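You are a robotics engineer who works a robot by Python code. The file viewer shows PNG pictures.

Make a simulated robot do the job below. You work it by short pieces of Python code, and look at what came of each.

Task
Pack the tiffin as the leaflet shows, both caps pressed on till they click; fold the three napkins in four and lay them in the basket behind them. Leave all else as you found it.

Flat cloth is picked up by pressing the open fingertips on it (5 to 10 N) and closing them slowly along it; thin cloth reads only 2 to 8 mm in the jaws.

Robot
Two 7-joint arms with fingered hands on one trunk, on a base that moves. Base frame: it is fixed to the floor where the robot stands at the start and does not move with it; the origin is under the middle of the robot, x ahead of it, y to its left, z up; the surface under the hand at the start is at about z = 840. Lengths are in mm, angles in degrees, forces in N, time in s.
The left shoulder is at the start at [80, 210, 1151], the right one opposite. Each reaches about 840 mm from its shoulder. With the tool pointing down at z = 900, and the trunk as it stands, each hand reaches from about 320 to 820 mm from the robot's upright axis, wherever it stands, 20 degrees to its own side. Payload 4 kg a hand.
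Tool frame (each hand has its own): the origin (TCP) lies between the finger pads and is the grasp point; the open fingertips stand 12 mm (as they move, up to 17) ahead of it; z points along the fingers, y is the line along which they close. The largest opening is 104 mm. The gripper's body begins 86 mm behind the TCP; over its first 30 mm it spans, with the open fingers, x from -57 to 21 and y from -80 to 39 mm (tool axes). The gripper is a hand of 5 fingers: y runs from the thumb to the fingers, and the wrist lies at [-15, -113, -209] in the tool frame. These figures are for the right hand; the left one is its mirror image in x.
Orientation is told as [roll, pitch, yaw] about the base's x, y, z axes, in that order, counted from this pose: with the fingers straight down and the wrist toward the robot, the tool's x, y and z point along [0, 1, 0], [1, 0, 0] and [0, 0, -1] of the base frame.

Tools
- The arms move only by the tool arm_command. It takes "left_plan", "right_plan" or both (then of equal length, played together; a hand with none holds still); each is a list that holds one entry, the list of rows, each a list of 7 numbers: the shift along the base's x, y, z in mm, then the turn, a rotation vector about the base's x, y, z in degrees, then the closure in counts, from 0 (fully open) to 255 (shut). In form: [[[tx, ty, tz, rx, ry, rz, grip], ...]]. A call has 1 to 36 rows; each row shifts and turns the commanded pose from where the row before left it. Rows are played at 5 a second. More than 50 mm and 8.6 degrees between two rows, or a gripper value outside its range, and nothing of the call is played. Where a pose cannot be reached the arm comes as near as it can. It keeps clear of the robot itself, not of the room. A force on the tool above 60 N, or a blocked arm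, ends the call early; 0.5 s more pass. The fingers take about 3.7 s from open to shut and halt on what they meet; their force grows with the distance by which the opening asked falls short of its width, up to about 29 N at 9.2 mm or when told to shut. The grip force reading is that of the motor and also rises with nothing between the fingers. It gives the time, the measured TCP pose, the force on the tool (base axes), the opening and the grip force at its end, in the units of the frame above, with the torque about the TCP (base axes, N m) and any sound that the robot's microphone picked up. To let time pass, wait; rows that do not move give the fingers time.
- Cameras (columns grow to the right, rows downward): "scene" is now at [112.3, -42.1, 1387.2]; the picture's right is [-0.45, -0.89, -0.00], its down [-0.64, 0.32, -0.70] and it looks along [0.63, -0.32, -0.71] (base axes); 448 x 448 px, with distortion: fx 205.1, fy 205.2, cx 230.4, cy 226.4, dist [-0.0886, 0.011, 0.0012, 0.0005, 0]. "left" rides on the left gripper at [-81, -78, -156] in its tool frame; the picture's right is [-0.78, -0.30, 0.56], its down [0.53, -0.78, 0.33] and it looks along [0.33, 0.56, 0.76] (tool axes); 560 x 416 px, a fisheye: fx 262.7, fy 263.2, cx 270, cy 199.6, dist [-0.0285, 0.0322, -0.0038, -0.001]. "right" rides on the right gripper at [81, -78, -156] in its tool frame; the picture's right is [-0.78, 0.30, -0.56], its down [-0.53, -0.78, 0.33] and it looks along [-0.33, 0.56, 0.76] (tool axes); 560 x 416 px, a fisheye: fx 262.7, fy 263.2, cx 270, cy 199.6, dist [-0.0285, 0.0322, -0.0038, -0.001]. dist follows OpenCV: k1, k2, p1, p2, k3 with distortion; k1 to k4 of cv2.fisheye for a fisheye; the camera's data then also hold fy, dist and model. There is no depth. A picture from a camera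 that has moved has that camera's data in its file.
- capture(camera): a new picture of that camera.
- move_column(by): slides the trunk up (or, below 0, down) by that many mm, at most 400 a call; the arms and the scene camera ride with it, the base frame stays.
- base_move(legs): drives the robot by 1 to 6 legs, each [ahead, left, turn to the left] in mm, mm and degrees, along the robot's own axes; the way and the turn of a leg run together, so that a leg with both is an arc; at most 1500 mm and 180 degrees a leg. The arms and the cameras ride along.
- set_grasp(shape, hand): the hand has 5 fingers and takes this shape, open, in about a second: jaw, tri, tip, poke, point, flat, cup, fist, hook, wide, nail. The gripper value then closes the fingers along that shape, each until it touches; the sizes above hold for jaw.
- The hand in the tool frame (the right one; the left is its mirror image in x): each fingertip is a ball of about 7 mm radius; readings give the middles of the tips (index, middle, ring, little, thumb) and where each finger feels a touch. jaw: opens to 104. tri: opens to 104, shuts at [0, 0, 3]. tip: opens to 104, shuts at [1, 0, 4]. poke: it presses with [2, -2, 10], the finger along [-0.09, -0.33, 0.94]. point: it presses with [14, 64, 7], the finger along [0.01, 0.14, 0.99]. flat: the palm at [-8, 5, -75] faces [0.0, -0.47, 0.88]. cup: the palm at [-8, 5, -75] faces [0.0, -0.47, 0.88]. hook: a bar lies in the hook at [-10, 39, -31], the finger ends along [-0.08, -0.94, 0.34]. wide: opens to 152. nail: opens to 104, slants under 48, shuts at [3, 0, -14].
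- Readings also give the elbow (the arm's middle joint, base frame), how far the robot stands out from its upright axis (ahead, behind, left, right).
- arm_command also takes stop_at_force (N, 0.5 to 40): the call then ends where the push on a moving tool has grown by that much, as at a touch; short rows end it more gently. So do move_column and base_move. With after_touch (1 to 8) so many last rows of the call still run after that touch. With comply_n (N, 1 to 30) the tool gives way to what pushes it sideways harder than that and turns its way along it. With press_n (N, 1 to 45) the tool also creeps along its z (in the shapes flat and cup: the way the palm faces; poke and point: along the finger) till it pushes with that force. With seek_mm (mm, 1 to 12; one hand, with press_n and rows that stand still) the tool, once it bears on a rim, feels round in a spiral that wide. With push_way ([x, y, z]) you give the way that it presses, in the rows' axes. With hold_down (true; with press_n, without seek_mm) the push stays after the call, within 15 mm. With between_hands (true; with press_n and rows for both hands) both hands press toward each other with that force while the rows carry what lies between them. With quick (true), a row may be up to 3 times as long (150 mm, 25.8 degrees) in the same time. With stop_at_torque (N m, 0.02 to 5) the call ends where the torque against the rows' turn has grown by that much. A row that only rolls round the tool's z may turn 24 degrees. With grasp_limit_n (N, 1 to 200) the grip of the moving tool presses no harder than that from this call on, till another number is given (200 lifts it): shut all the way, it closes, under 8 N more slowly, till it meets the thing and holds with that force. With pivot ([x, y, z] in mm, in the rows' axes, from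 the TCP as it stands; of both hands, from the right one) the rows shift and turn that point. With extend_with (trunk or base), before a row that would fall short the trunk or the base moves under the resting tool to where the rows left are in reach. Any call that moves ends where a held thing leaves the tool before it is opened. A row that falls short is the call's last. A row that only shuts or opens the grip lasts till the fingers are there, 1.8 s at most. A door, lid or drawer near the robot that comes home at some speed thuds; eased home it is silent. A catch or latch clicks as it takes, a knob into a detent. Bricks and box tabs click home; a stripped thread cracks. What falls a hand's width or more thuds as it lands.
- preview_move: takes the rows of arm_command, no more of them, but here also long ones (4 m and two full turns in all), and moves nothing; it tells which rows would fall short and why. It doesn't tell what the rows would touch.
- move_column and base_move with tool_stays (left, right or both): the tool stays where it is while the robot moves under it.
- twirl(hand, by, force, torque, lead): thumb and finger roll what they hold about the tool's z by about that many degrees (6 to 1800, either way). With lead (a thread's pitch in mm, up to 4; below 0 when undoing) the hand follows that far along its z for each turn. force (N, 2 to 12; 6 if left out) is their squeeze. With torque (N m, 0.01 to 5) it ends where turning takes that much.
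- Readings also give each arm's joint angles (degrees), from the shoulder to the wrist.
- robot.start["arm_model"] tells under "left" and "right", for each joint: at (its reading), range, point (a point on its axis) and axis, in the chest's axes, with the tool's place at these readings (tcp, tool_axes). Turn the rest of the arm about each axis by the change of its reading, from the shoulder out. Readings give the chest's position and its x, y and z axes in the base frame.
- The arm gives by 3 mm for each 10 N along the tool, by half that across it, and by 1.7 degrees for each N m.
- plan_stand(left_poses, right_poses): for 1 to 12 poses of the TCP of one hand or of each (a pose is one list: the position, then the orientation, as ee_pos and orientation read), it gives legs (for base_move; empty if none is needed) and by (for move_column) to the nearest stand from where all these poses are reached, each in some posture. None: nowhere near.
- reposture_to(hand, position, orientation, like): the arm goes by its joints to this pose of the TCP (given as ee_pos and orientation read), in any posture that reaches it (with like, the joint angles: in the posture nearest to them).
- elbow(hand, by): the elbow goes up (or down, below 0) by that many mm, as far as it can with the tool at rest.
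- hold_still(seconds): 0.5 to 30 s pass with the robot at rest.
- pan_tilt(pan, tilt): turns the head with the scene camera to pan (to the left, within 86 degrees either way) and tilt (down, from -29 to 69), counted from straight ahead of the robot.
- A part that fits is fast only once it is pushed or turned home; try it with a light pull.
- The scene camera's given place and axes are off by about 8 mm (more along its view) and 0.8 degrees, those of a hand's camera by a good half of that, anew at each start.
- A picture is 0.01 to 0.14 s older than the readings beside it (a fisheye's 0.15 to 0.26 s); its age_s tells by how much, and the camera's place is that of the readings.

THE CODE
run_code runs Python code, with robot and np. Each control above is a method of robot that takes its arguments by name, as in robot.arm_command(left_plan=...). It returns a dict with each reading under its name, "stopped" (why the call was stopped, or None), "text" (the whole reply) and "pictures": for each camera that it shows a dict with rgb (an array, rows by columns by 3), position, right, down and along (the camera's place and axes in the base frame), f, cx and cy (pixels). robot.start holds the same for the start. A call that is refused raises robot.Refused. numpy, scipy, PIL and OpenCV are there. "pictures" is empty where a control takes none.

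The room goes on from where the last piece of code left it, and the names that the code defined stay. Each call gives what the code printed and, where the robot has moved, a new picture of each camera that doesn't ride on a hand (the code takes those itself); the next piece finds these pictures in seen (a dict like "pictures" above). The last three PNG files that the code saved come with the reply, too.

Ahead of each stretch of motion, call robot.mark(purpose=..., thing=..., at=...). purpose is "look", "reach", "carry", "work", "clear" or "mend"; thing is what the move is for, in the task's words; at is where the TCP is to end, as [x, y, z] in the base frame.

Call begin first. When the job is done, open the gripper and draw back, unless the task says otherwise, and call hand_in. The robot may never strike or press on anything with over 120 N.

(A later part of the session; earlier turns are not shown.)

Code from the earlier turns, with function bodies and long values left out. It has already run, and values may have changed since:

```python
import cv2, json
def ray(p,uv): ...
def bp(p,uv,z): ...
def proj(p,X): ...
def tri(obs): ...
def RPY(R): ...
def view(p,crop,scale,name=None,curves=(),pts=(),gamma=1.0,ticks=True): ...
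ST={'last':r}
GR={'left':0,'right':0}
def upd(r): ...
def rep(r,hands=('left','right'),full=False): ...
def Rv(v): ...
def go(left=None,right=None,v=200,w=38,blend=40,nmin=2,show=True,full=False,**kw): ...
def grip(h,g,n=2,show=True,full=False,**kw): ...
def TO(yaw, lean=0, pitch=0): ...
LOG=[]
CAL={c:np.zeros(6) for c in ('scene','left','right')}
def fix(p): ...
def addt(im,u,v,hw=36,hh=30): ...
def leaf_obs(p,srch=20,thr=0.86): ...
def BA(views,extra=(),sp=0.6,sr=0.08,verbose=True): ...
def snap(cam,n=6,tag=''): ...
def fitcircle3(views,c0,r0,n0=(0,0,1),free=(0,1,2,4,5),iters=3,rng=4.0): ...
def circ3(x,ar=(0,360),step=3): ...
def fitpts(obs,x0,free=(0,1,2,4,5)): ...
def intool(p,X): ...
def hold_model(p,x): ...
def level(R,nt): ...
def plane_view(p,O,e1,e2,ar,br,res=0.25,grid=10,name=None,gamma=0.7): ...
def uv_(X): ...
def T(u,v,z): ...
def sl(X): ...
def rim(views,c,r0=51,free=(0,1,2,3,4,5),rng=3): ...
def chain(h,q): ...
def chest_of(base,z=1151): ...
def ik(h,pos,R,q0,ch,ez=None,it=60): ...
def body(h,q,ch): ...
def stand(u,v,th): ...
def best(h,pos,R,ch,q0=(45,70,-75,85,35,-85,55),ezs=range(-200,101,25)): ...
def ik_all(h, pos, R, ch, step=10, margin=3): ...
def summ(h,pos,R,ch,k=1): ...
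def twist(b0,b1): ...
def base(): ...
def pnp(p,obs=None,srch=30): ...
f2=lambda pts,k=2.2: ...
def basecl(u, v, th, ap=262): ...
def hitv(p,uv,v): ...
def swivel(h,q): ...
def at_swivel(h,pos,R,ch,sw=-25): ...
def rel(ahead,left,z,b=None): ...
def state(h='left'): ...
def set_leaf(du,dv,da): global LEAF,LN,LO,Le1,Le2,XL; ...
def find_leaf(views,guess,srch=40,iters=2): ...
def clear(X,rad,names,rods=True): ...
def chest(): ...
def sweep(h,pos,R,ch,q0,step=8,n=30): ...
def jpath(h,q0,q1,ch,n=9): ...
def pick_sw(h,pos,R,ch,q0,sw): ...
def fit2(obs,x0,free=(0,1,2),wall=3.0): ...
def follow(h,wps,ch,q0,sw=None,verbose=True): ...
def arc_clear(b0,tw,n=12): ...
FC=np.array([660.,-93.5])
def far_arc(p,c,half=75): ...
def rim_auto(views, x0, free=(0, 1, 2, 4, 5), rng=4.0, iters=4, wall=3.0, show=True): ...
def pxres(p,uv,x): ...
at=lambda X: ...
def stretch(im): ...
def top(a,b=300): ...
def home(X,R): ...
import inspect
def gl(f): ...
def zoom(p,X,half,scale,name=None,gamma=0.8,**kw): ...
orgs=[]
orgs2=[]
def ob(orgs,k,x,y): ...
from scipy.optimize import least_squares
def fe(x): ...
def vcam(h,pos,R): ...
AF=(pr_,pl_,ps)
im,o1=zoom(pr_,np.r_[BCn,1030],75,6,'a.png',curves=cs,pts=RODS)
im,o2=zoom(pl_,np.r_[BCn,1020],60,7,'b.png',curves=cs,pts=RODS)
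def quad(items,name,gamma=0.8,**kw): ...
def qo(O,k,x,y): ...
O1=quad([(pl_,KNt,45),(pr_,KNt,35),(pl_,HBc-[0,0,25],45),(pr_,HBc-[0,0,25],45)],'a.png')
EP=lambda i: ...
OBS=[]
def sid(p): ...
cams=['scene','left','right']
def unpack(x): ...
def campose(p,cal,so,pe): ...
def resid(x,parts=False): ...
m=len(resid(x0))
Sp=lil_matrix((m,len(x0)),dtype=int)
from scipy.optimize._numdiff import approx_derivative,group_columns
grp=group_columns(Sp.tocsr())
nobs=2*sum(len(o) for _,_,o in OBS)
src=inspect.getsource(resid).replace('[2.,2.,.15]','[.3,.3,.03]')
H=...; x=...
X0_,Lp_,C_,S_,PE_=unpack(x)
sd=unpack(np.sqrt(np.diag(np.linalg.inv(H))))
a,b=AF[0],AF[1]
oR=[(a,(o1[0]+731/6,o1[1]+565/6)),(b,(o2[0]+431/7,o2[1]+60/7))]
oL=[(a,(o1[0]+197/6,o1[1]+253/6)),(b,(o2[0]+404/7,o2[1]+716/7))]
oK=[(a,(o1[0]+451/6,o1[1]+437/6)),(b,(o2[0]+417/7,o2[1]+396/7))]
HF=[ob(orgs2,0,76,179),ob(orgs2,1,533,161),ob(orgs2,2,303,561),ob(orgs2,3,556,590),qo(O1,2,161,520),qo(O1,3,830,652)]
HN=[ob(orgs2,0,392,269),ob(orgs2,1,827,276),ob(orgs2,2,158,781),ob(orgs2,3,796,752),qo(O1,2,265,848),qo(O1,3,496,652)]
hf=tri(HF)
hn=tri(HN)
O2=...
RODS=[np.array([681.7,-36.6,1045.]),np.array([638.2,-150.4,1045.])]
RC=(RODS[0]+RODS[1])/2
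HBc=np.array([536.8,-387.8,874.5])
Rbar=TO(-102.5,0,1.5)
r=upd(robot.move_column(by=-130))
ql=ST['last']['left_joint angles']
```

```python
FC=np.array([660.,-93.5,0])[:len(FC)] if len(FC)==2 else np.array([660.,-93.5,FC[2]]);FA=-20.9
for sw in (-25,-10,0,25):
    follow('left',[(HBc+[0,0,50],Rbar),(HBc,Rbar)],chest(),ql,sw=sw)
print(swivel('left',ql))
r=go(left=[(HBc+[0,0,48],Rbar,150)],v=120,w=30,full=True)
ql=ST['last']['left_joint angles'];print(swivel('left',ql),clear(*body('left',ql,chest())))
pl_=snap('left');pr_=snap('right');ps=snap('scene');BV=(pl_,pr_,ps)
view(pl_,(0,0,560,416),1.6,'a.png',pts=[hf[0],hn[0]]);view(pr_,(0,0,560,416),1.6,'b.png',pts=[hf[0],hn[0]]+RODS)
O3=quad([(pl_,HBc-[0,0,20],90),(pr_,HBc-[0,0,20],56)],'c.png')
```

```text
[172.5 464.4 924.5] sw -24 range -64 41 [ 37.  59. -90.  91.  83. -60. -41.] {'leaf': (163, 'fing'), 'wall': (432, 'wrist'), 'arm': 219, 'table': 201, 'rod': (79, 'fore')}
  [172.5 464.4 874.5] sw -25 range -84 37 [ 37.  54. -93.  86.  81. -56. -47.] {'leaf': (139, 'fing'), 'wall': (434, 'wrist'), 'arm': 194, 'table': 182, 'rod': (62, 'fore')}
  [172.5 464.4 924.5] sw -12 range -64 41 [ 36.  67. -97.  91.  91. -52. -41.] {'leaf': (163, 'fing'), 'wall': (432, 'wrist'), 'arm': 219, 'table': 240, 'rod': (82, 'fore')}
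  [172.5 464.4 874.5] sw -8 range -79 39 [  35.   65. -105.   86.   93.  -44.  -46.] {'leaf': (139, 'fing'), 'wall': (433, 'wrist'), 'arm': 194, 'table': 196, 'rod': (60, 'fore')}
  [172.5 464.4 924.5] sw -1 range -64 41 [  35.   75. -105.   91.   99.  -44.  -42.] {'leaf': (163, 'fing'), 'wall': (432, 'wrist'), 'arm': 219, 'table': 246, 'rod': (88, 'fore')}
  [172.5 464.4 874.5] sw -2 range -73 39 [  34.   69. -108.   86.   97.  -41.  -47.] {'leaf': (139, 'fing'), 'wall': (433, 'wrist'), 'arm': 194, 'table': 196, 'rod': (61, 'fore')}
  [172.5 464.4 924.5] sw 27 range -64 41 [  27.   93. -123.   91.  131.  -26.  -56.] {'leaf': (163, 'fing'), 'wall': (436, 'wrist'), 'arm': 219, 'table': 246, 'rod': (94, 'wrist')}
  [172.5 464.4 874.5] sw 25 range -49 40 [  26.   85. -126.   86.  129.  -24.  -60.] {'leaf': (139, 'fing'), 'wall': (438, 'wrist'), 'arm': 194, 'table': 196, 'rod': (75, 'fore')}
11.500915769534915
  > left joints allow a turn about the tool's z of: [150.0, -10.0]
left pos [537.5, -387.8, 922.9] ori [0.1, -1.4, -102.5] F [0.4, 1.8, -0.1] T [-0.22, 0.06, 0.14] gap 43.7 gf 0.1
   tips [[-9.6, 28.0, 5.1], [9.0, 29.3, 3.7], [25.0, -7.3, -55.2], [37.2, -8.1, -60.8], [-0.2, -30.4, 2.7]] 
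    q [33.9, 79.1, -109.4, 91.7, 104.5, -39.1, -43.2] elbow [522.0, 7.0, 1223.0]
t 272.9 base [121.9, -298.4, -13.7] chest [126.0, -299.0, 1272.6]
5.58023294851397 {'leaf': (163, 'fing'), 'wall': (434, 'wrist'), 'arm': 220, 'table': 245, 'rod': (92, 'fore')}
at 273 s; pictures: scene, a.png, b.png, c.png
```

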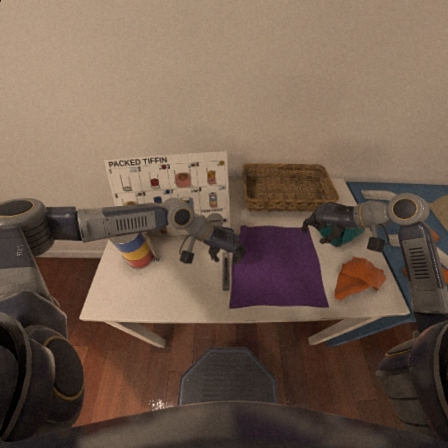

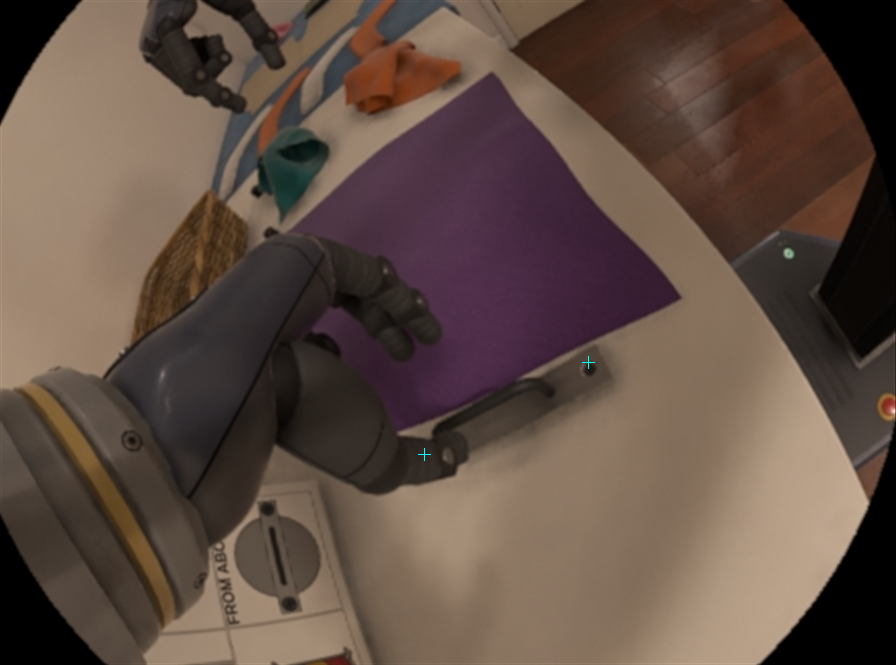

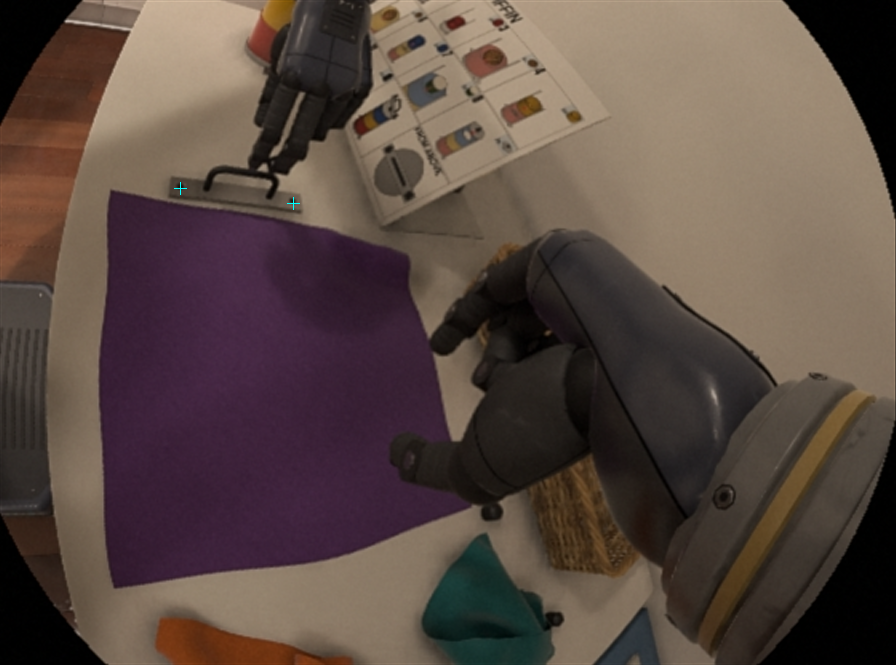

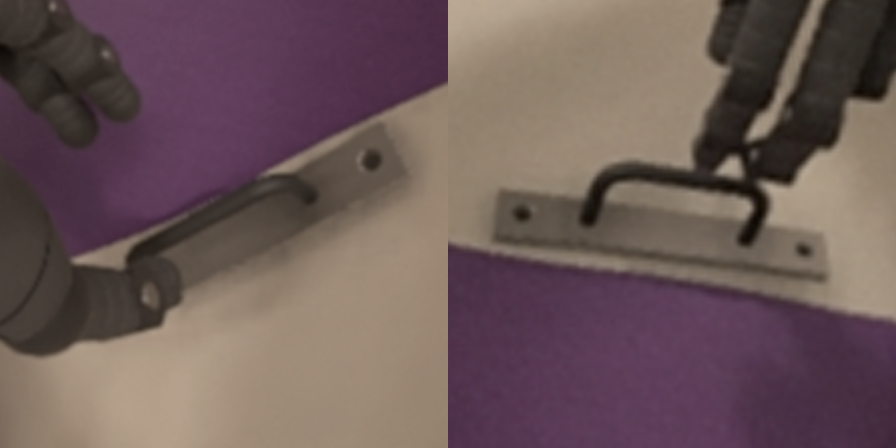

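```python
def tipsw(p): return p['tcp']+p['tips']@p['R'].T
def ball(p,X,r,n=24):
    d=X-p['position'];d/=np.linalg.norm(d);e1=np.cross(d,[0,0,1.]);e1/=np.linalg.norm(e1);e2=np.cross(d,e1)
    a=np.linspace(0,2*np.pi,n,endpoint=False);return X+r*(np.cos(a)[:,None]*e1+np.sin(a)[:,None]*e2)
tw=tipsw(pl_)
view(pl_,(230,170,400,310),5.2,'a.png',curves=[ball(pl_,tw[k],7) for k in (0,1,4)],gamma=0.7)
view(pr_,(95,70,205,145),8,'b.png',curves=[ball(pr_,tw[k],7) for k in (0,1,4)],gamma=0.7)
print('near hole',tri([qo(O3,0,369,159),qo(O3,1,522,212)]))
print('near post',tri([qo(O3,0,311,196),qo(O3,1,588,220)]))
```

```text
near hole (array([ 478.5, -371.2,  847.8]), [array([ 0.9, -0.5]), array([0.6, 0. ])])
near post (array([ 504.8, -376.5,  846.9]), [array([ 0.2, -0.1]), array([ 0.1, -0. ])])
at 273 s; pictures: a.png, b.png
```

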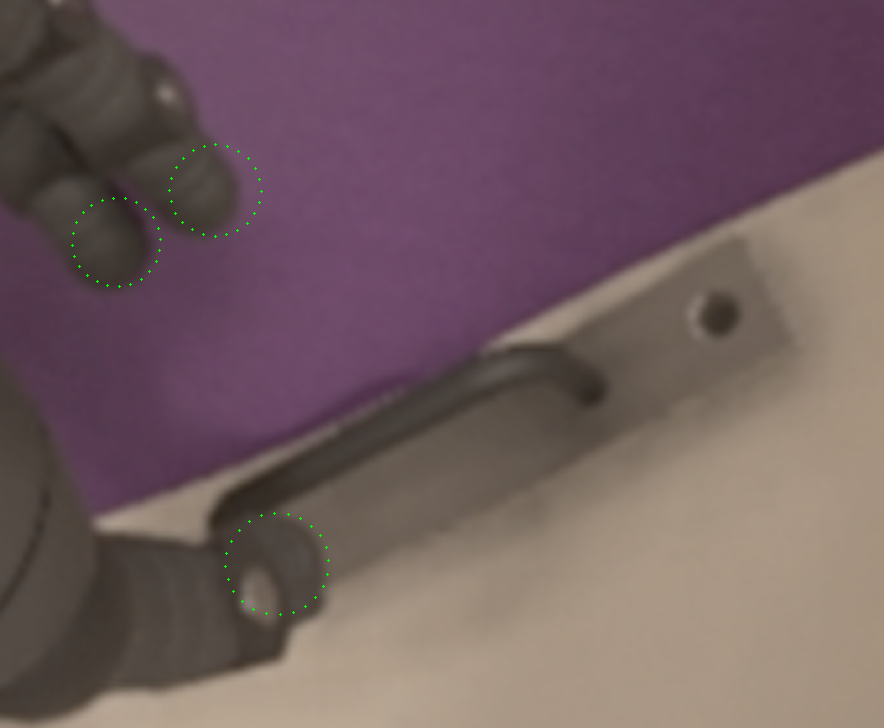

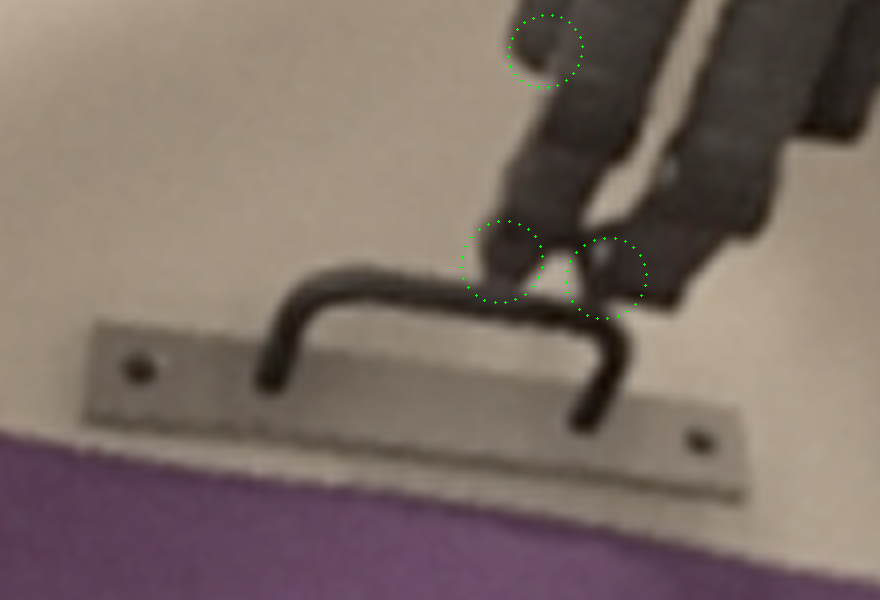

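```python
La=lambda x,y:(pl_,(230+x/5.2,170+y/5.2));Ra=lambda x,y:(pr_,(95+x/8,70+y/8))
# bar frame: a along (+ = far end), b across (+ = left), c up from plate top
PT=[(La(714,314),'h',-1,0),(La(593,390),'p',-1,0),(La(742,236),'c',-1,-1),(La(797,343),'c',-1,1),
    (Ra(143,370),'h',-1,0),(Ra(702,441),'h',1,0),(Ra(270,383),'p',-1,0),(Ra(583,424),'p',1,0),(Ra(95,322),'c',-1,1),(Ra(84,416),'c',-1,-1),(Ra(740,410),'c',1,1),(Ra(745,488),'c',1,-1)]
LNp=[La(500,362),La(400,407),La(300,462),Ra(370,284),Ra(470,296),Ra(560,313)]
def fb(x):
    c=x[:3];R=Rv([0,0,x[3]]);hh,pp,L,W,Hh=x[4:9];out=[]
    for (p,uv),k,sa,sb in PT:
        X=c+R@{'h':[sa*hh,0,0],'p':[sa*pp,0,0],'c':[sa*L,sb*W,0]}[k];out+=list(proj(p,X)-uv)
    for p,uv in LNp:
        A=c+[0,0,Hh];n=np.cross(R[:,0],A-p['position']);n/=np.linalg.norm(n);out.append(263*ray(p,uv)@n)
    return out
s=least_squares(fb,[537,-386,846,-12.5,60.6,34,73,12,26]);print(np.round(s.x,2).tolist(),np.round(s.fun,1));BAR=s.x
```

```text
[537.61, -385.0, 846.87, -13.4, 60.04, 33.74, 70.71, 11.49, 33.11] [ 0.6  0.2 -0.2 -0.7 -0.3 -0.8 -0.  -0.7  0.5 -0.1 -0.6  0.8  0.3  0.3  0.   0.6  0.7 -0.2  0.7 -1.  -0.3  0.6  0.4  0.9  0.6 -1.2 -1.  -0.8 -0.3
 -0.5]
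at 273 s; pictures: none, as the robot has not moved
```

```python
def hh_from(ha,hb,tp,z=846.9):
    A=bp(*ha,z);B=bp(*hb,z);n=np.cross(B-A,[0,0,1.]);d=ray(*tp);p=tp[0]['position'];X=p+d*((A-p)@n)/(d@n);return round(X[2]-z,1),round(np.linalg.norm(A-B),1)
print(hh_from(ob(orgs2,0,76,179),ob(orgs2,0,392,269),ob(orgs2,0,236,160)))
print(hh_from(qo(O2,2,65,657),qo(O2,2,405,752),qo(O2,2,235,632)))
print(hh_from(qo(O2,0,89,256),qo(O2,0,376,239),qo(O2,0,235,191)))
print(hh_from(qo(O2,1,669,79),qo(O2,1,634,385),qo(O2,1,716,235)))
print(hh_from(Ra(143,370),Ra(702,441),Ra(470,296)))
print(hh_from(ob(orgs2,1,533,161),ob(orgs2,1,827,276),ob(orgs2,1,684,178)))
Rb_=Rv([0,0,BAR[3]]);mdl=lambda H:np.array([BAR[:3]+Rb_@[a,0,H] for a in np.linspace(-26,26,14)])
view(pl_,(230,170,400,310),5.2,'a.png',curves=[mdl(33),mdl(27)],gamma=0.7);view(pr_,(95,70,205,145),8,'b.png',curves=[mdl(33),mdl(27)],gamma=0.7);
```

```text
(np.float64(29.2), np.float64(122.6))
(np.float64(30.5), np.float64(122.2))
(np.float64(30.2), np.float64(122.8))
(np.float64(32.4), np.float64(123.1))
(np.float64(31.6), np.float64(122.1))
(np.float64(24.3), np.float64(122.7))
at 273 s; pictures: a.png, b.png
```

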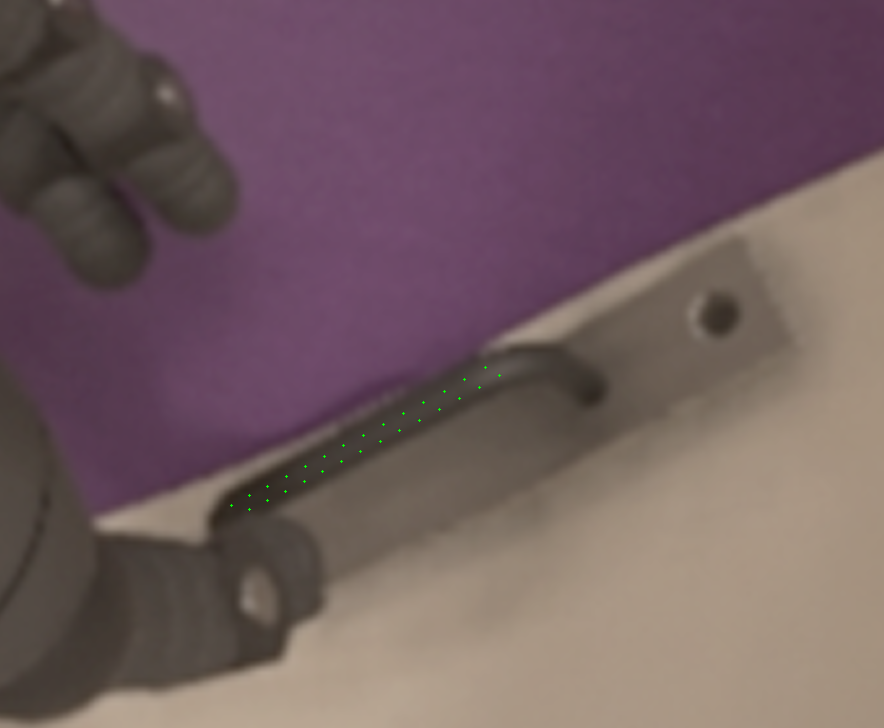

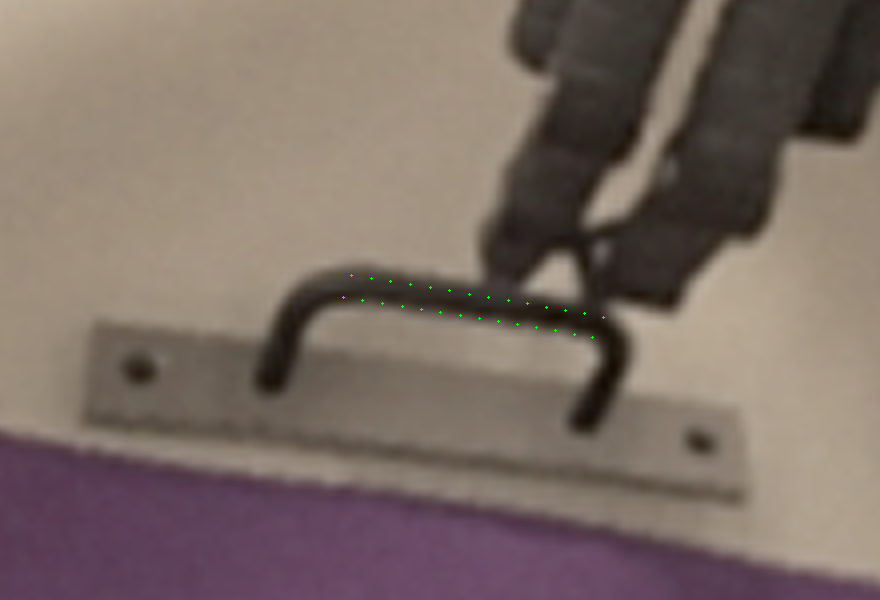

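```python
HBc=np.array([537.3,-385.4,880.]);Rbar=TO(-103,0,1.2)
r=go(left=[(HBc,Rbar,195)],v=70,show=False)
r=grip('left',255,2,grasp_limit_n=16,full=True)
pl_=snap('left');pr_=snap('right');BG=(pl_,pr_)
tw=tipsw(pl_)
view(pl_,(220,170,420,330),4.4,'a.png',curves=[mdl(30.5)],gamma=0.7);view(pr_,(95,70,205,145),8,'b.png',curves=[mdl(30.5)],gamma=0.7);
```

```text
> left joints allow a turn about the tool's z of: [140.0, -10.0]
left pos [537.1, -385.3, 880.0] ori [-0.1, -1.4, -102.9] F [-0.8, 2.0, 1.9] T [-0.07, 0.03, 0.27] gap 3.6 gf 16.0
    left_mean force [-0.34, 1.57, 1.18]
    left_touch [[-7.5, 2.1, 4.7], [10.2, 1.8, 3.9], None, None, [-0.2, -6.8, 4.1]]
   tips [[-7.5, 5.9, 4.0], [10.1, 7.6, 4.1], [25.6, -7.3, -61.6], [35.9, -6.6, -67.7], [0.2, -10.4, 2.4]] 
    q [33.3, 74.1, -112.3, 87.4, 103.7, -36.8, -48.0] elbow [518.0, 3.0, 1195.0]
t 276.7 base [121.8, -298.4, -13.7] chest [125.7, -298.9, 1270.1]
at 277 s; pictures: scene, a.png, b.png
```

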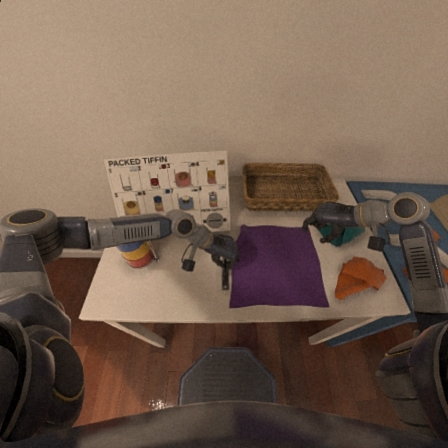

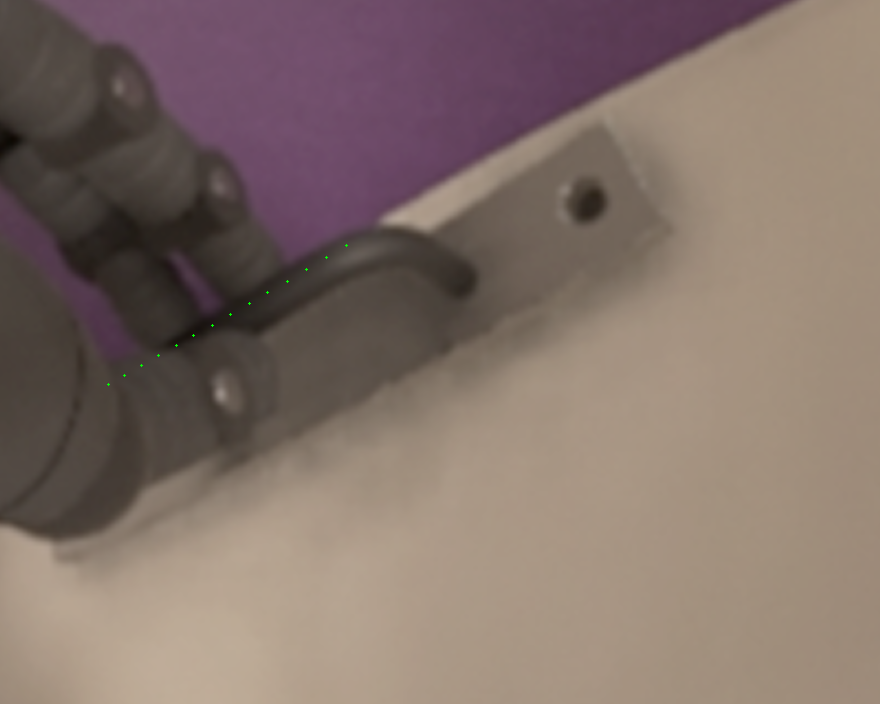

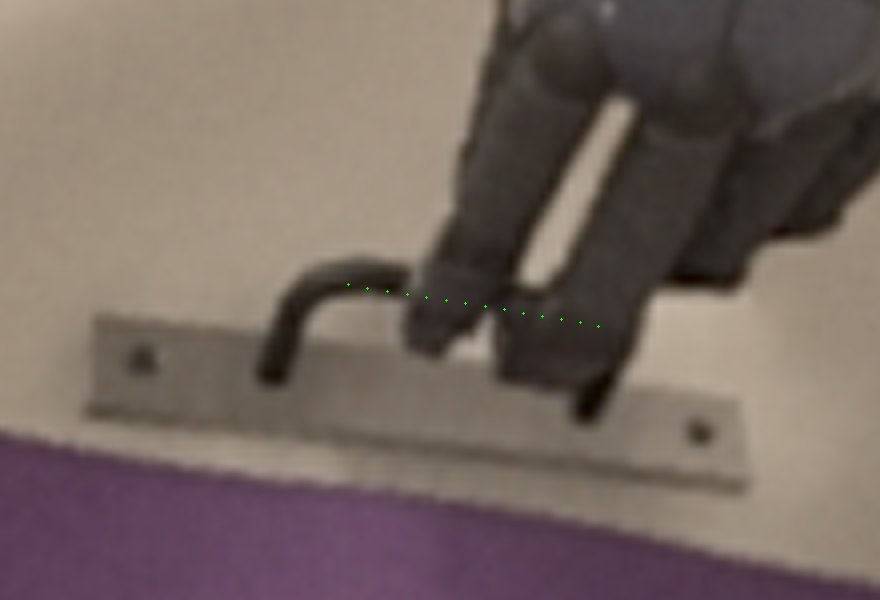

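```python
Rrod=TO(-21,0,1.2);es=Rv([0,0,-21])[:,0];el=Rv([0,0,-21])[:,1]
PRE=RC-38*es+[0,0,62]
ql=ST['last']['left_joint angles']
follow('left',[(HBc+[0,0,90],Rbar),(T(160,400,1090),TO(-62,0,1.2)),(PRE,Rrod)],chest(),ql,sw=8)
robot.mark(purpose='carry',thing='handle bar',at=[float(v) for v in RC+[0,0,20]])
r=go(left=[(HBc+[0,0,90],Rbar,255),(T(160,390,1105),TO(-62,0,1.2),255),(PRE,Rrod,255)],v=160,w=30,blend=60,full=True)
pl_=snap('left');ps=snap('scene');BP=(pl_,ps)
view(pl_,(200,130,460,350),3.4,'a.png',pts=RODS,gamma=0.7);zoom(ps,RC,45,9,'b.png',pts=RODS);
```

```text
[172.4 461.9 970. ] sw 7 range -66 43 [  34.   85. -105.   95.  108.  -43.  -41.] {'leaf': (184, 'fing'), 'wall': (431, 'wrist'), 'arm': 241, 'table': 292, 'rod': (124, 'wrist')}
  [ 160.  400. 1090.] sw 8 range -47 34 [ 52. 100. -89. 120.  84. -50.  25.] {'leaf': (210, 'fing'), 'wall': (434, 'fing'), 'arm': 374, 'table': 405, 'rod': (163, 'thumb')}
  [ 186.4  144.5 1107. ] sw 7 range -66 32 [ 90. 101. -86. 116.  88. -52.  23.] {'leaf': (161, 'fing'), 'wall': (413, 'fing'), 'arm': 377, 'table': 412, 'rod': (73, 'fing')}
  > left joints allow a turn about the tool's z of: [140.0, -90.0]
left pos [624.6, -80.1, 1106.6] ori [0.0, -1.1, -21.0] F [0.9, 0.0, -0.3] T [0.07, 0.11, 0.01] gap 1.8 gf 15.6
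    left_touch [[-8.8, 0.9, 5.6], [8.7, 1.8, 4.8], None, None, [-1.7, -6.0, 3.7]]
   tips [[-10.0, 4.6, 3.5], [9.3, 6.6, 3.3], [25.3, -3.7, -64.7], [36.8, -6.0, -71.2], [-0.1, -11.0, 3.1]] 
    q [81.7, 67.6, -62.7, 115.8, 68.0, -86.4, 15.0] elbow [336.0, 148.0, 1147.0]
t 282.5 base [121.9, -298.4, -13.7] chest [125.5, -297.8, 1269.9]
at 282 s; pictures: scene, a.png, b.png
```

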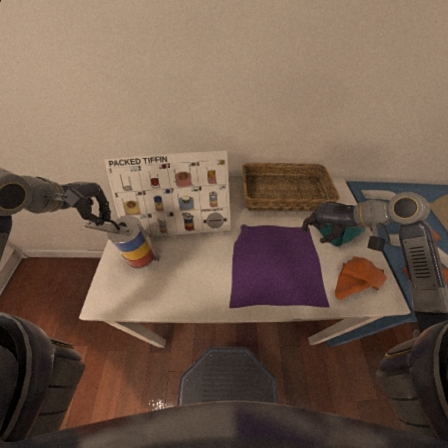

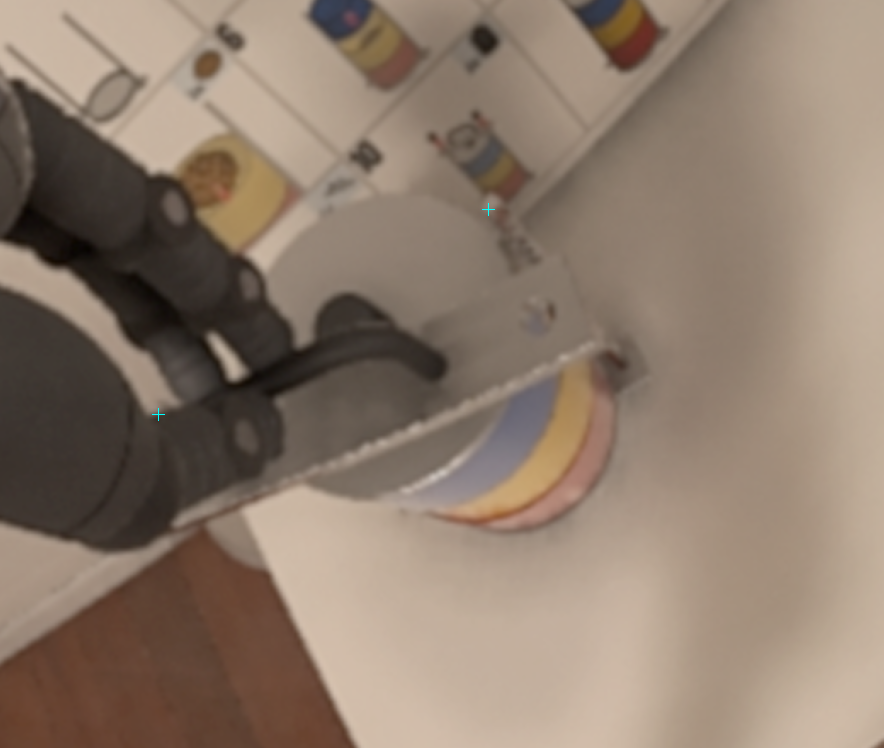

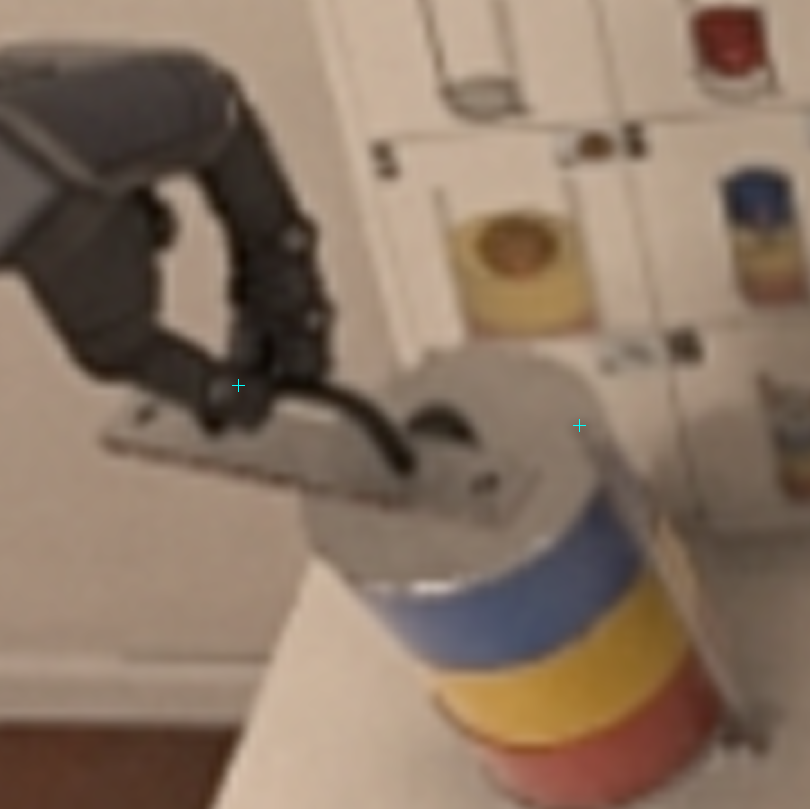

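```python
def sharp(p,crop,scale,name,**kw):
    q=dict(p);im=p['rgb'].astype(np.float32);x0,y0,x1,y1=[int(v) for v in crop]
    sub=im[max(y0,0):y1,max(x0,0):x1];lo,hi=np.percentile(sub,0.5),np.percentile(sub,99.7)
    im=im+0.8*(im-cv2.GaussianBlur(im,(0,0),1.2))
    q['rgb']=np.clip((im-lo)/(hi-lo)*255,0,255).astype(np.uint8);return view(q,crop,scale,name,**kw)
sharp(pl_,(300,175,400,265),9,'a.png');sharp(pl_,(235,205,345,305),8,'b.png');sharp(BG[0],(300,175,400,265),9,'c.png');
```

```text
at 282 s; pictures: a.png, b.png, c.png
```

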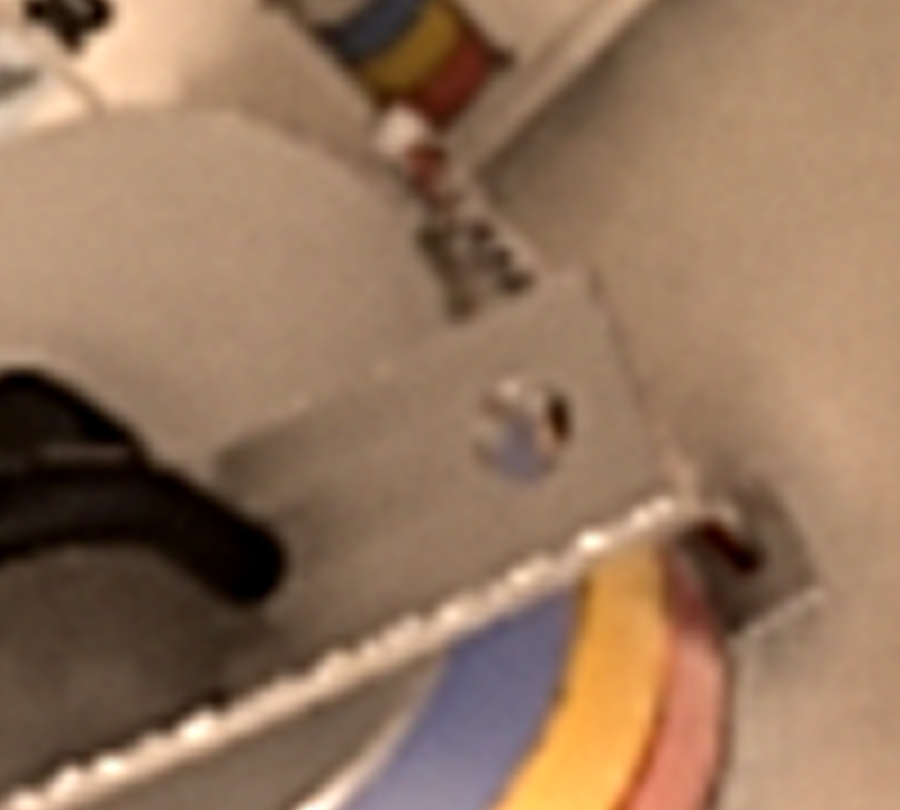

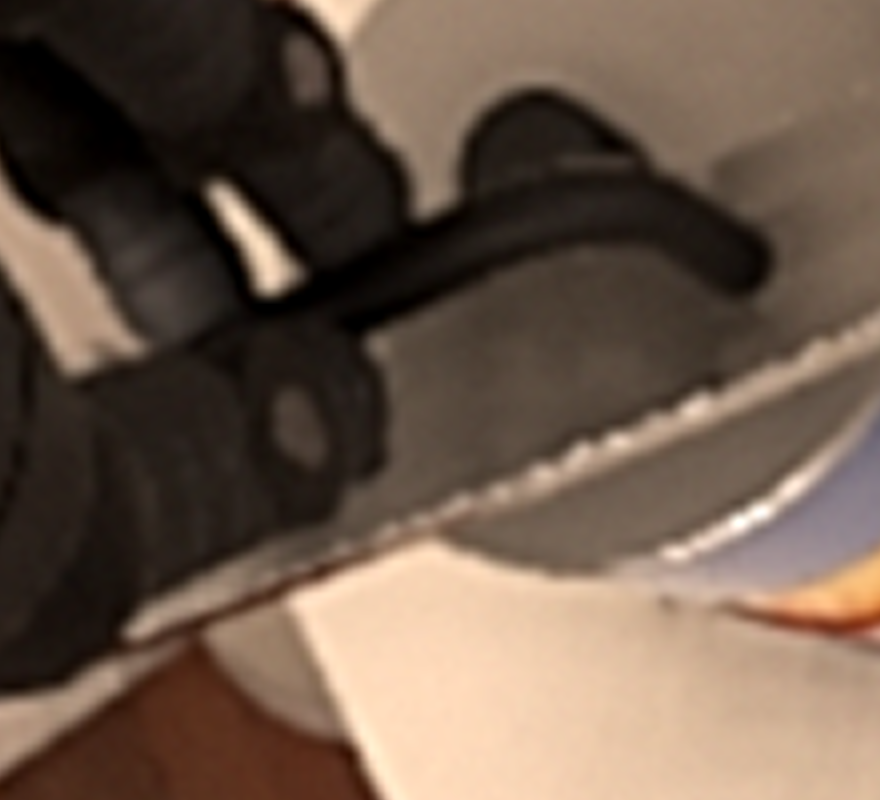

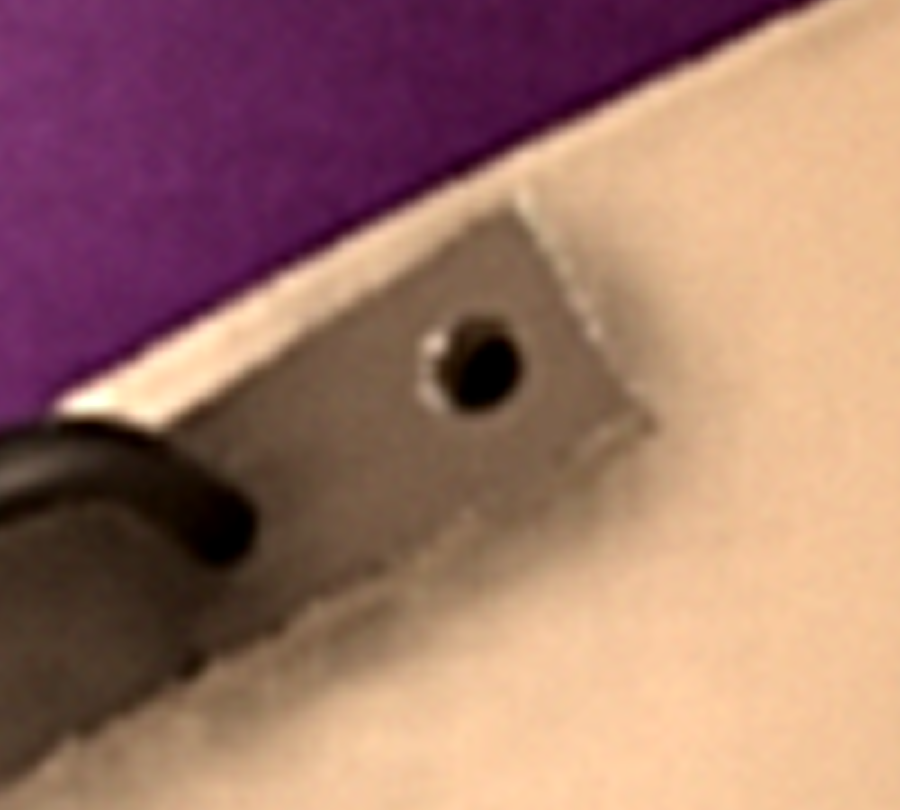

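```python
def barR(x): return Rv([0,0,x[3]])@Rv([0,x[4],0])@Rv([x[5],0,0])
DIM=dict(h=60.8,p=34.1,L=71.6,W=11.6,H=30.5)
def barpt(x,k,sa,sb):
    return x[:3]+barR(x)@{'h':[sa*DIM['h'],0,0],'p':[sa*DIM['p'],0,0],'c':[sa*DIM['L'],sb*DIM['W'],0]}[k]
def barfit(PT,LN_,x0,prior=None,show=True):
    def f(x):
        R=barR(x);out=[]
        for (p,uv),k,sa,sb,*w in PT: out+=list((proj(p,barpt(x,k,sa,sb))-uv)*(w[0] if w else 1))
        for (p,uv),b,c in LN_:
            A=x[:3]+R@[0,b,c];n=np.cross(R[:,0],A-p['position']);n/=np.linalg.norm(n);out.append(p['f']*ray(p,uv)@n)
        if prior: out+=list(prior(x))
        return np.array(out)
    s=least_squares(f,x0);sd=0.4*np.sqrt(np.diag(np.linalg.inv(s.jac.T@s.jac)))
    if show: print('bar',np.round(s.x,1),'sd',sd,'res',np.round(s.fun,1))
    return s.x
def barcurves(x):
    R=barR(x);L,W=DIM['L'],DIM['W'];a=np.linspace(0,2*np.pi,16,endpoint=False)
    C=[[t,s*W,0] for t in np.linspace(-L,L,40) for s in (-1,1)]+[[s*L,t,0] for t in np.linspace(-W,W,8) for s in (-1,1)]+[[s*DIM['h']+4.3*np.cos(t),4.3*np.sin(t),0] for t in a for s in (-1,1)]+[[t,0,DIM['H']] for t in np.linspace(-25,25,12)]
    return [x[:3]+np.array(C)@R.T]
# on the table, gripped
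g0=lambda x,y:(BG[0],(300+x/9,175+y/9));g1=lambda x,y:(BG[1],(95+x/8,70+y/8));g2=lambda x,y:(BG[0],(220+x/4.4,170+y/4.4))
xg=barfit([(g0(472,366),'h',-1,0),(g0(512,198),'c',-1,-1),(g0(655,428),'c',-1,1),(g0(222,535),'p',-1,0),(g2(58,548),'c',1,1,0.5),(g1(143,360),'h',-1,0),(g1(700,431),'h',1,0),(g1(272,375),'p',-1,0),(g1(586,414),'p',1,0)],[(g2(330,262),0,30.5),(g2(250,308),0,30.5),(g1(380,281),0,30.5)],[537,-383,847,-13,0,0])
print('in tool',BG[0]['R'].T@(xg[:3]-BG[0]['tcp']),BG[0]['R'].T@(xg[:3]+barR(xg)@[0,0,30.5]-BG[0]['tcp']))
a_=lambda x,y:(pl_,(300+x/9,175+y/9));b_=lambda x,y:(pl_,(235+x/8,205+y/8));c0=proj(ps,RC)-45;s_=lambda x,y:(ps,(c0[0]+x/9,c0[1]+y/9))
PT=[(a_(524,432),'h',-1,0),(a_(590,268),'c',-1,-1),(a_(686,492),'c',-1,1),(a_(250,570),'p',-1,0),(b_(128,632),'c',1,1,0.6)]
LL=[(a_(*q),11.6,0) for q in [(590,538),(445,612),(200,722)]]+[(b_(*q),11.6,0) for q in [(585,448),(460,498),(280,575)]]+[(a_(380,372),-11.6,0),(a_(240,440),-11.6,0)]+[(b_(*q),0,30.5) for q in [(480,235),(380,285)]]
xb=barfit(PT,LL,[625,-80,1073,69,0,0])
xb2=barfit(PT+[(s_(485,484),'h',-1,0),(s_(147,413),'h',1,0),(s_(405,467),'p',-1,0)],LL,[625,-80,1073,69,0,0])
for xx in (xb,xb2): print('in tool',pl_['R'].T@(xx[:3]-pl_['tcp']),pl_['R'].T@(xx[:3]+barR(xx)@[0,0,30.5]-pl_['tcp']))
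print('rod',bp(*a_(402,135),1044.5), 'knob',bp(*b_(533,160),1029.5))
sharp(pl_,(235,175,400,305),5.4,'a.png',curves=barcurves(xb2),pts=RODS+[np.array([660.7,-95.4,1029.5])]);
```

```text
bar [ 538.8 -382.7  847.9  -13.     0.1    1.1] sd [0.2 0.3 0.3 0.3 0.4 0.6] res [ 0.7  0.6  1.5  0.4 -1.3 -1.3 -0.1 -0.9 -0.6  1.1  0.6 -0.2  0.5  0.6  0.5 -0.1  0.3  0.4 -0.1 -0.4 -0.2]
in tool [ 1.2 -3.7 32. ] [ 1.1 -2.4  1.6]
bar [ 623.   -84.  1064.3   59.2   12.9    2.8] sd [0.5 0.2 1.1 0.3 0.6 0.5] res [-0.3  0.1  0.1 -1.4 -2.   1.4  2.4 -1.4 -1.2  0.4 -0.5  0.1  0.1 -0.2 -0.5  0.1  0.2 -0.4  0.  -0.2]
bar [ 621.9  -83.  1068.6   60.    10.2    2. ] sd [0.4 0.2 0.8 0.2 0.5 0.5] res [-0.2  0.   0.1 -1.6 -1.2  1.3  1.4 -1.1 -4.2  1.5 -0.7  0.1  4.6  2.4  0.6  0.7 -0.6 -0.1 -0.  -0.3 -0.5  0.1  0.6  0.1 -0.  -0.1]
in tool [-4.2 -1.  42.3] [ 2.3  2.3 12.6]
in tool [-3.7 -2.2 38. ] [1.5 0.2 8. ]
rod [ 638.7 -152.3 1044.5] knob [ 660.3  -97.8 1029.5]
at 282 s; pictures: a.png
```

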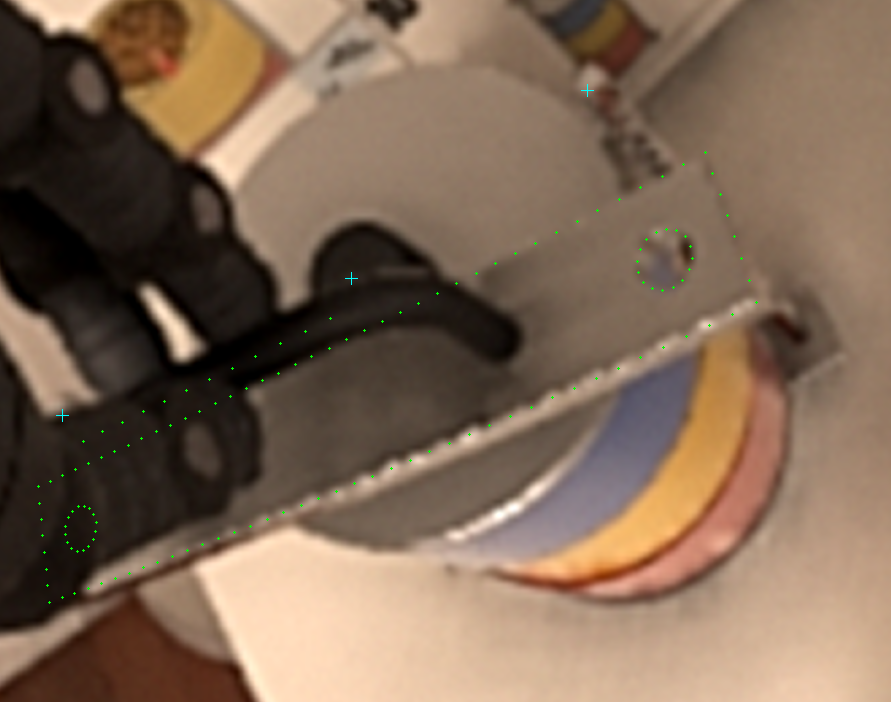

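```python
PT=PT[:4]
SC=[(s_(485,484),'h',-1,0),(s_(147,413),'h',1,0),(s_(405,467),'p',-1,0)]
def pri(x):
    t=pl_['R'].T@(x[:3]+barR(x)@[0,0,30.5]-pl_['tcp']);return [(t[1]+2.3)/3,(t[2]-3)/4]
for P_,pr in ((PT,None),(PT,pri),(PT+SC,None),(PT+SC,pri)):
    xb=barfit(P_,LL,[625,-80,1073,69,0,0],prior=pr);print('  in tool',pl_['R'].T@(xb[:3]-pl_['tcp']),pl_['R'].T@(xb[:3]+barR(xb)@[0,0,30.5]-pl_['tcp']))
sharp(pl_,(235,175,400,305),5.4,'a.png',curves=barcurves(xb));zoom(ps,RC,45,9,'b.png',curves=barcurves(xb));
```

```text
bar [ 621.1  -80.3 1074.7   64.5   -2.8    1.6] sd [0.7 0.3 2.  0.9 2.5 0.6] res [ 0.   0.2 -0.5 -0.1  0.   0.3  0.3 -0.7 -0.4  0.2  0.1 -0.2 -0.5  0.1  0.1  0.1 -0.1  0.3]
  in tool [-1.5 -3.8 31.8] [-3.  -2.5  1.4]
bar [ 621.3  -80.4 1073.9   64.3   -2.1    1.8] sd [0.4 0.2 1.1 0.7 1.9 0.5] res [ 0.   0.2 -0.5 -0.1 -0.1  0.3  0.4 -0.7 -0.4  0.2  0.1 -0.2 -0.5  0.1  0.1  0.  -0.1  0.3  0.1 -0.2]
  in tool [-1.4 -3.6 32.7] [-2.7 -2.1  2.2]
bar [ 621.   -80.7 1074.3   63.4    0.4    1.7] sd [0.4 0.2 0.8 0.3 0.8 0.5] res [-0.1  0.1 -0.3 -0.6 -0.1  0.6  0.2 -0.7  0.1  0.6 -0.3  0.2  0.3  0.6 -0.5  0.   0.  -0.3 -0.5  0.1  0.4  0.2  0.1  0.3]
  in tool [-1.8 -3.8 32.2] [-1.7 -2.2  1.7]
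bar [ 621.1  -80.7 1074.1   63.4    0.4    1.8] sd [0.3 0.2 0.7 0.3 0.8 0.5] res [-0.1  0.1 -0.3 -0.5 -0.2  0.6  0.2 -0.7  0.1  0.7 -0.2  0.2  0.3  0.6 -0.5  0.   0.  -0.3 -0.5  0.1  0.3  0.2  0.1  0.3  0.1 -0.3]
  in tool [-1.8 -3.7 32.4] [-1.6 -2.1  2. ]
at 282 s; pictures: a.png, b.png
```

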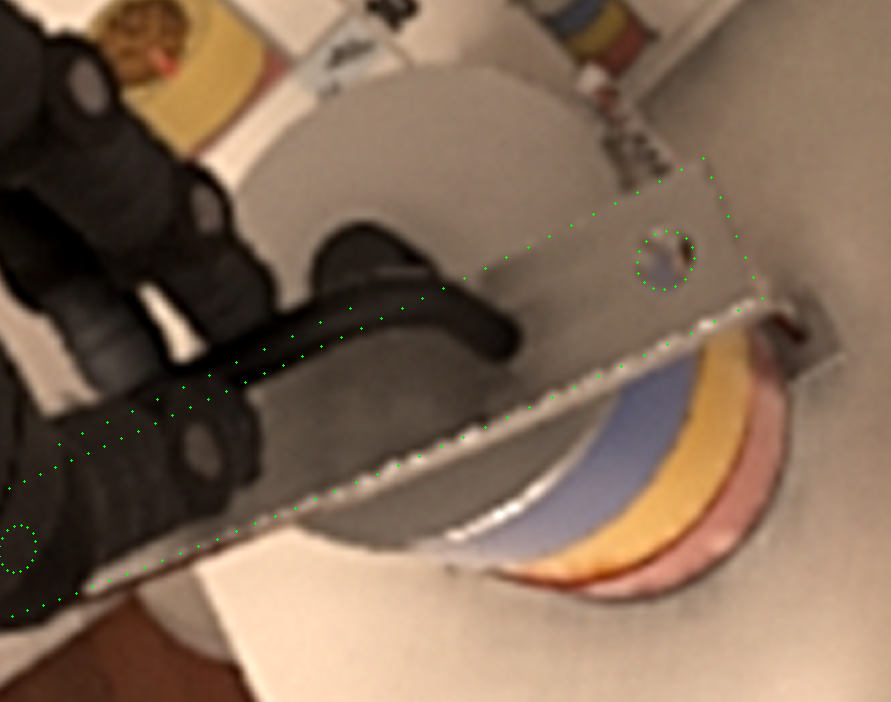

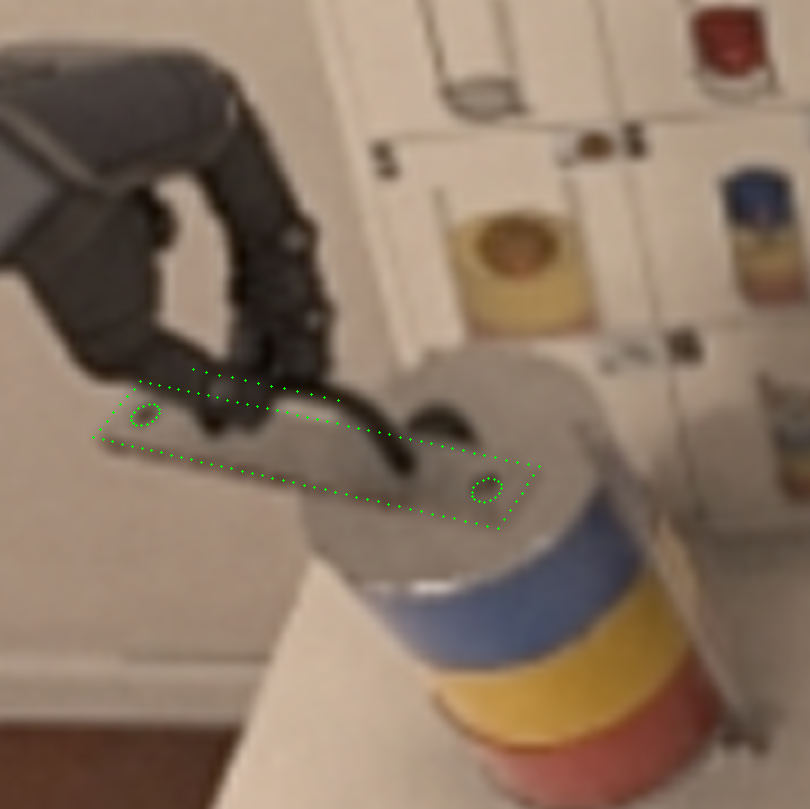

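```python
def to_bar(xb,p,xt):
    D=barR(xt)@barR(xb).T
    return xt[:3]+D@(p['tcp']-xb[:3]),D@p['R']
RCl=RC+[0.3,-2.0,0]
xt=np.r_[RCl[:2],1060,69.1,0,0.5]
Pt,Rt=to_bar(xb,pl_,xt);print(Pt,RPY(Rt))
r=go(left=[(Pt+[-8,3,8],Rt,255),(Pt,Rt,255)],v=50,w=15,full=True)
pl_=snap('left');ps=snap('scene');BH=(pl_,ps)
RODl=[X+[0.3,-2,0] for X in RODS]
sharp(pl_,(300,175,400,265),9,'a.png',pts=RODl);sharp(pl_,(235,205,345,305),8,'b.png');c0=proj(ps,RC)-30;sharp(ps,(*c0,*(c0+60)),14,'c.png',pts=RODS);
```

```text
[ 662.9  -94.6 1092.6] [  0.3  -2.4 -15.3]
  > left joints allow a turn about the tool's z of: [160.0, -110.0]
left pos [662.7, -94.4, 1093.0] ori [0.5, -2.2, -15.6] F [0.5, 2.4, -0.8] T [-0.31, 0.16, 0.01] gap 2.5 gf 15.8
    left_touch [[-8.9, 1.2, 4.7], [8.7, 2.0, 5.3], None, None, [-1.5, -5.4, 4.7]]
   tips [[-10.0, 4.6, 3.5], [9.3, 6.6, 3.3], [25.3, -3.7, -64.7], [36.8, -6.0, -71.2], [-0.8, -10.3, 3.2]] 
    q [75.1, 67.0, -65.7, 111.6, 58.6, -83.7, 22.0] elbow [365.0, 136.0, 1145.0]
t 284.2 base [121.9, -298.5, -13.7] chest [125.6, -297.9, 1269.9]
at 284 s; pictures: scene, a.png, b.png, c.png
```

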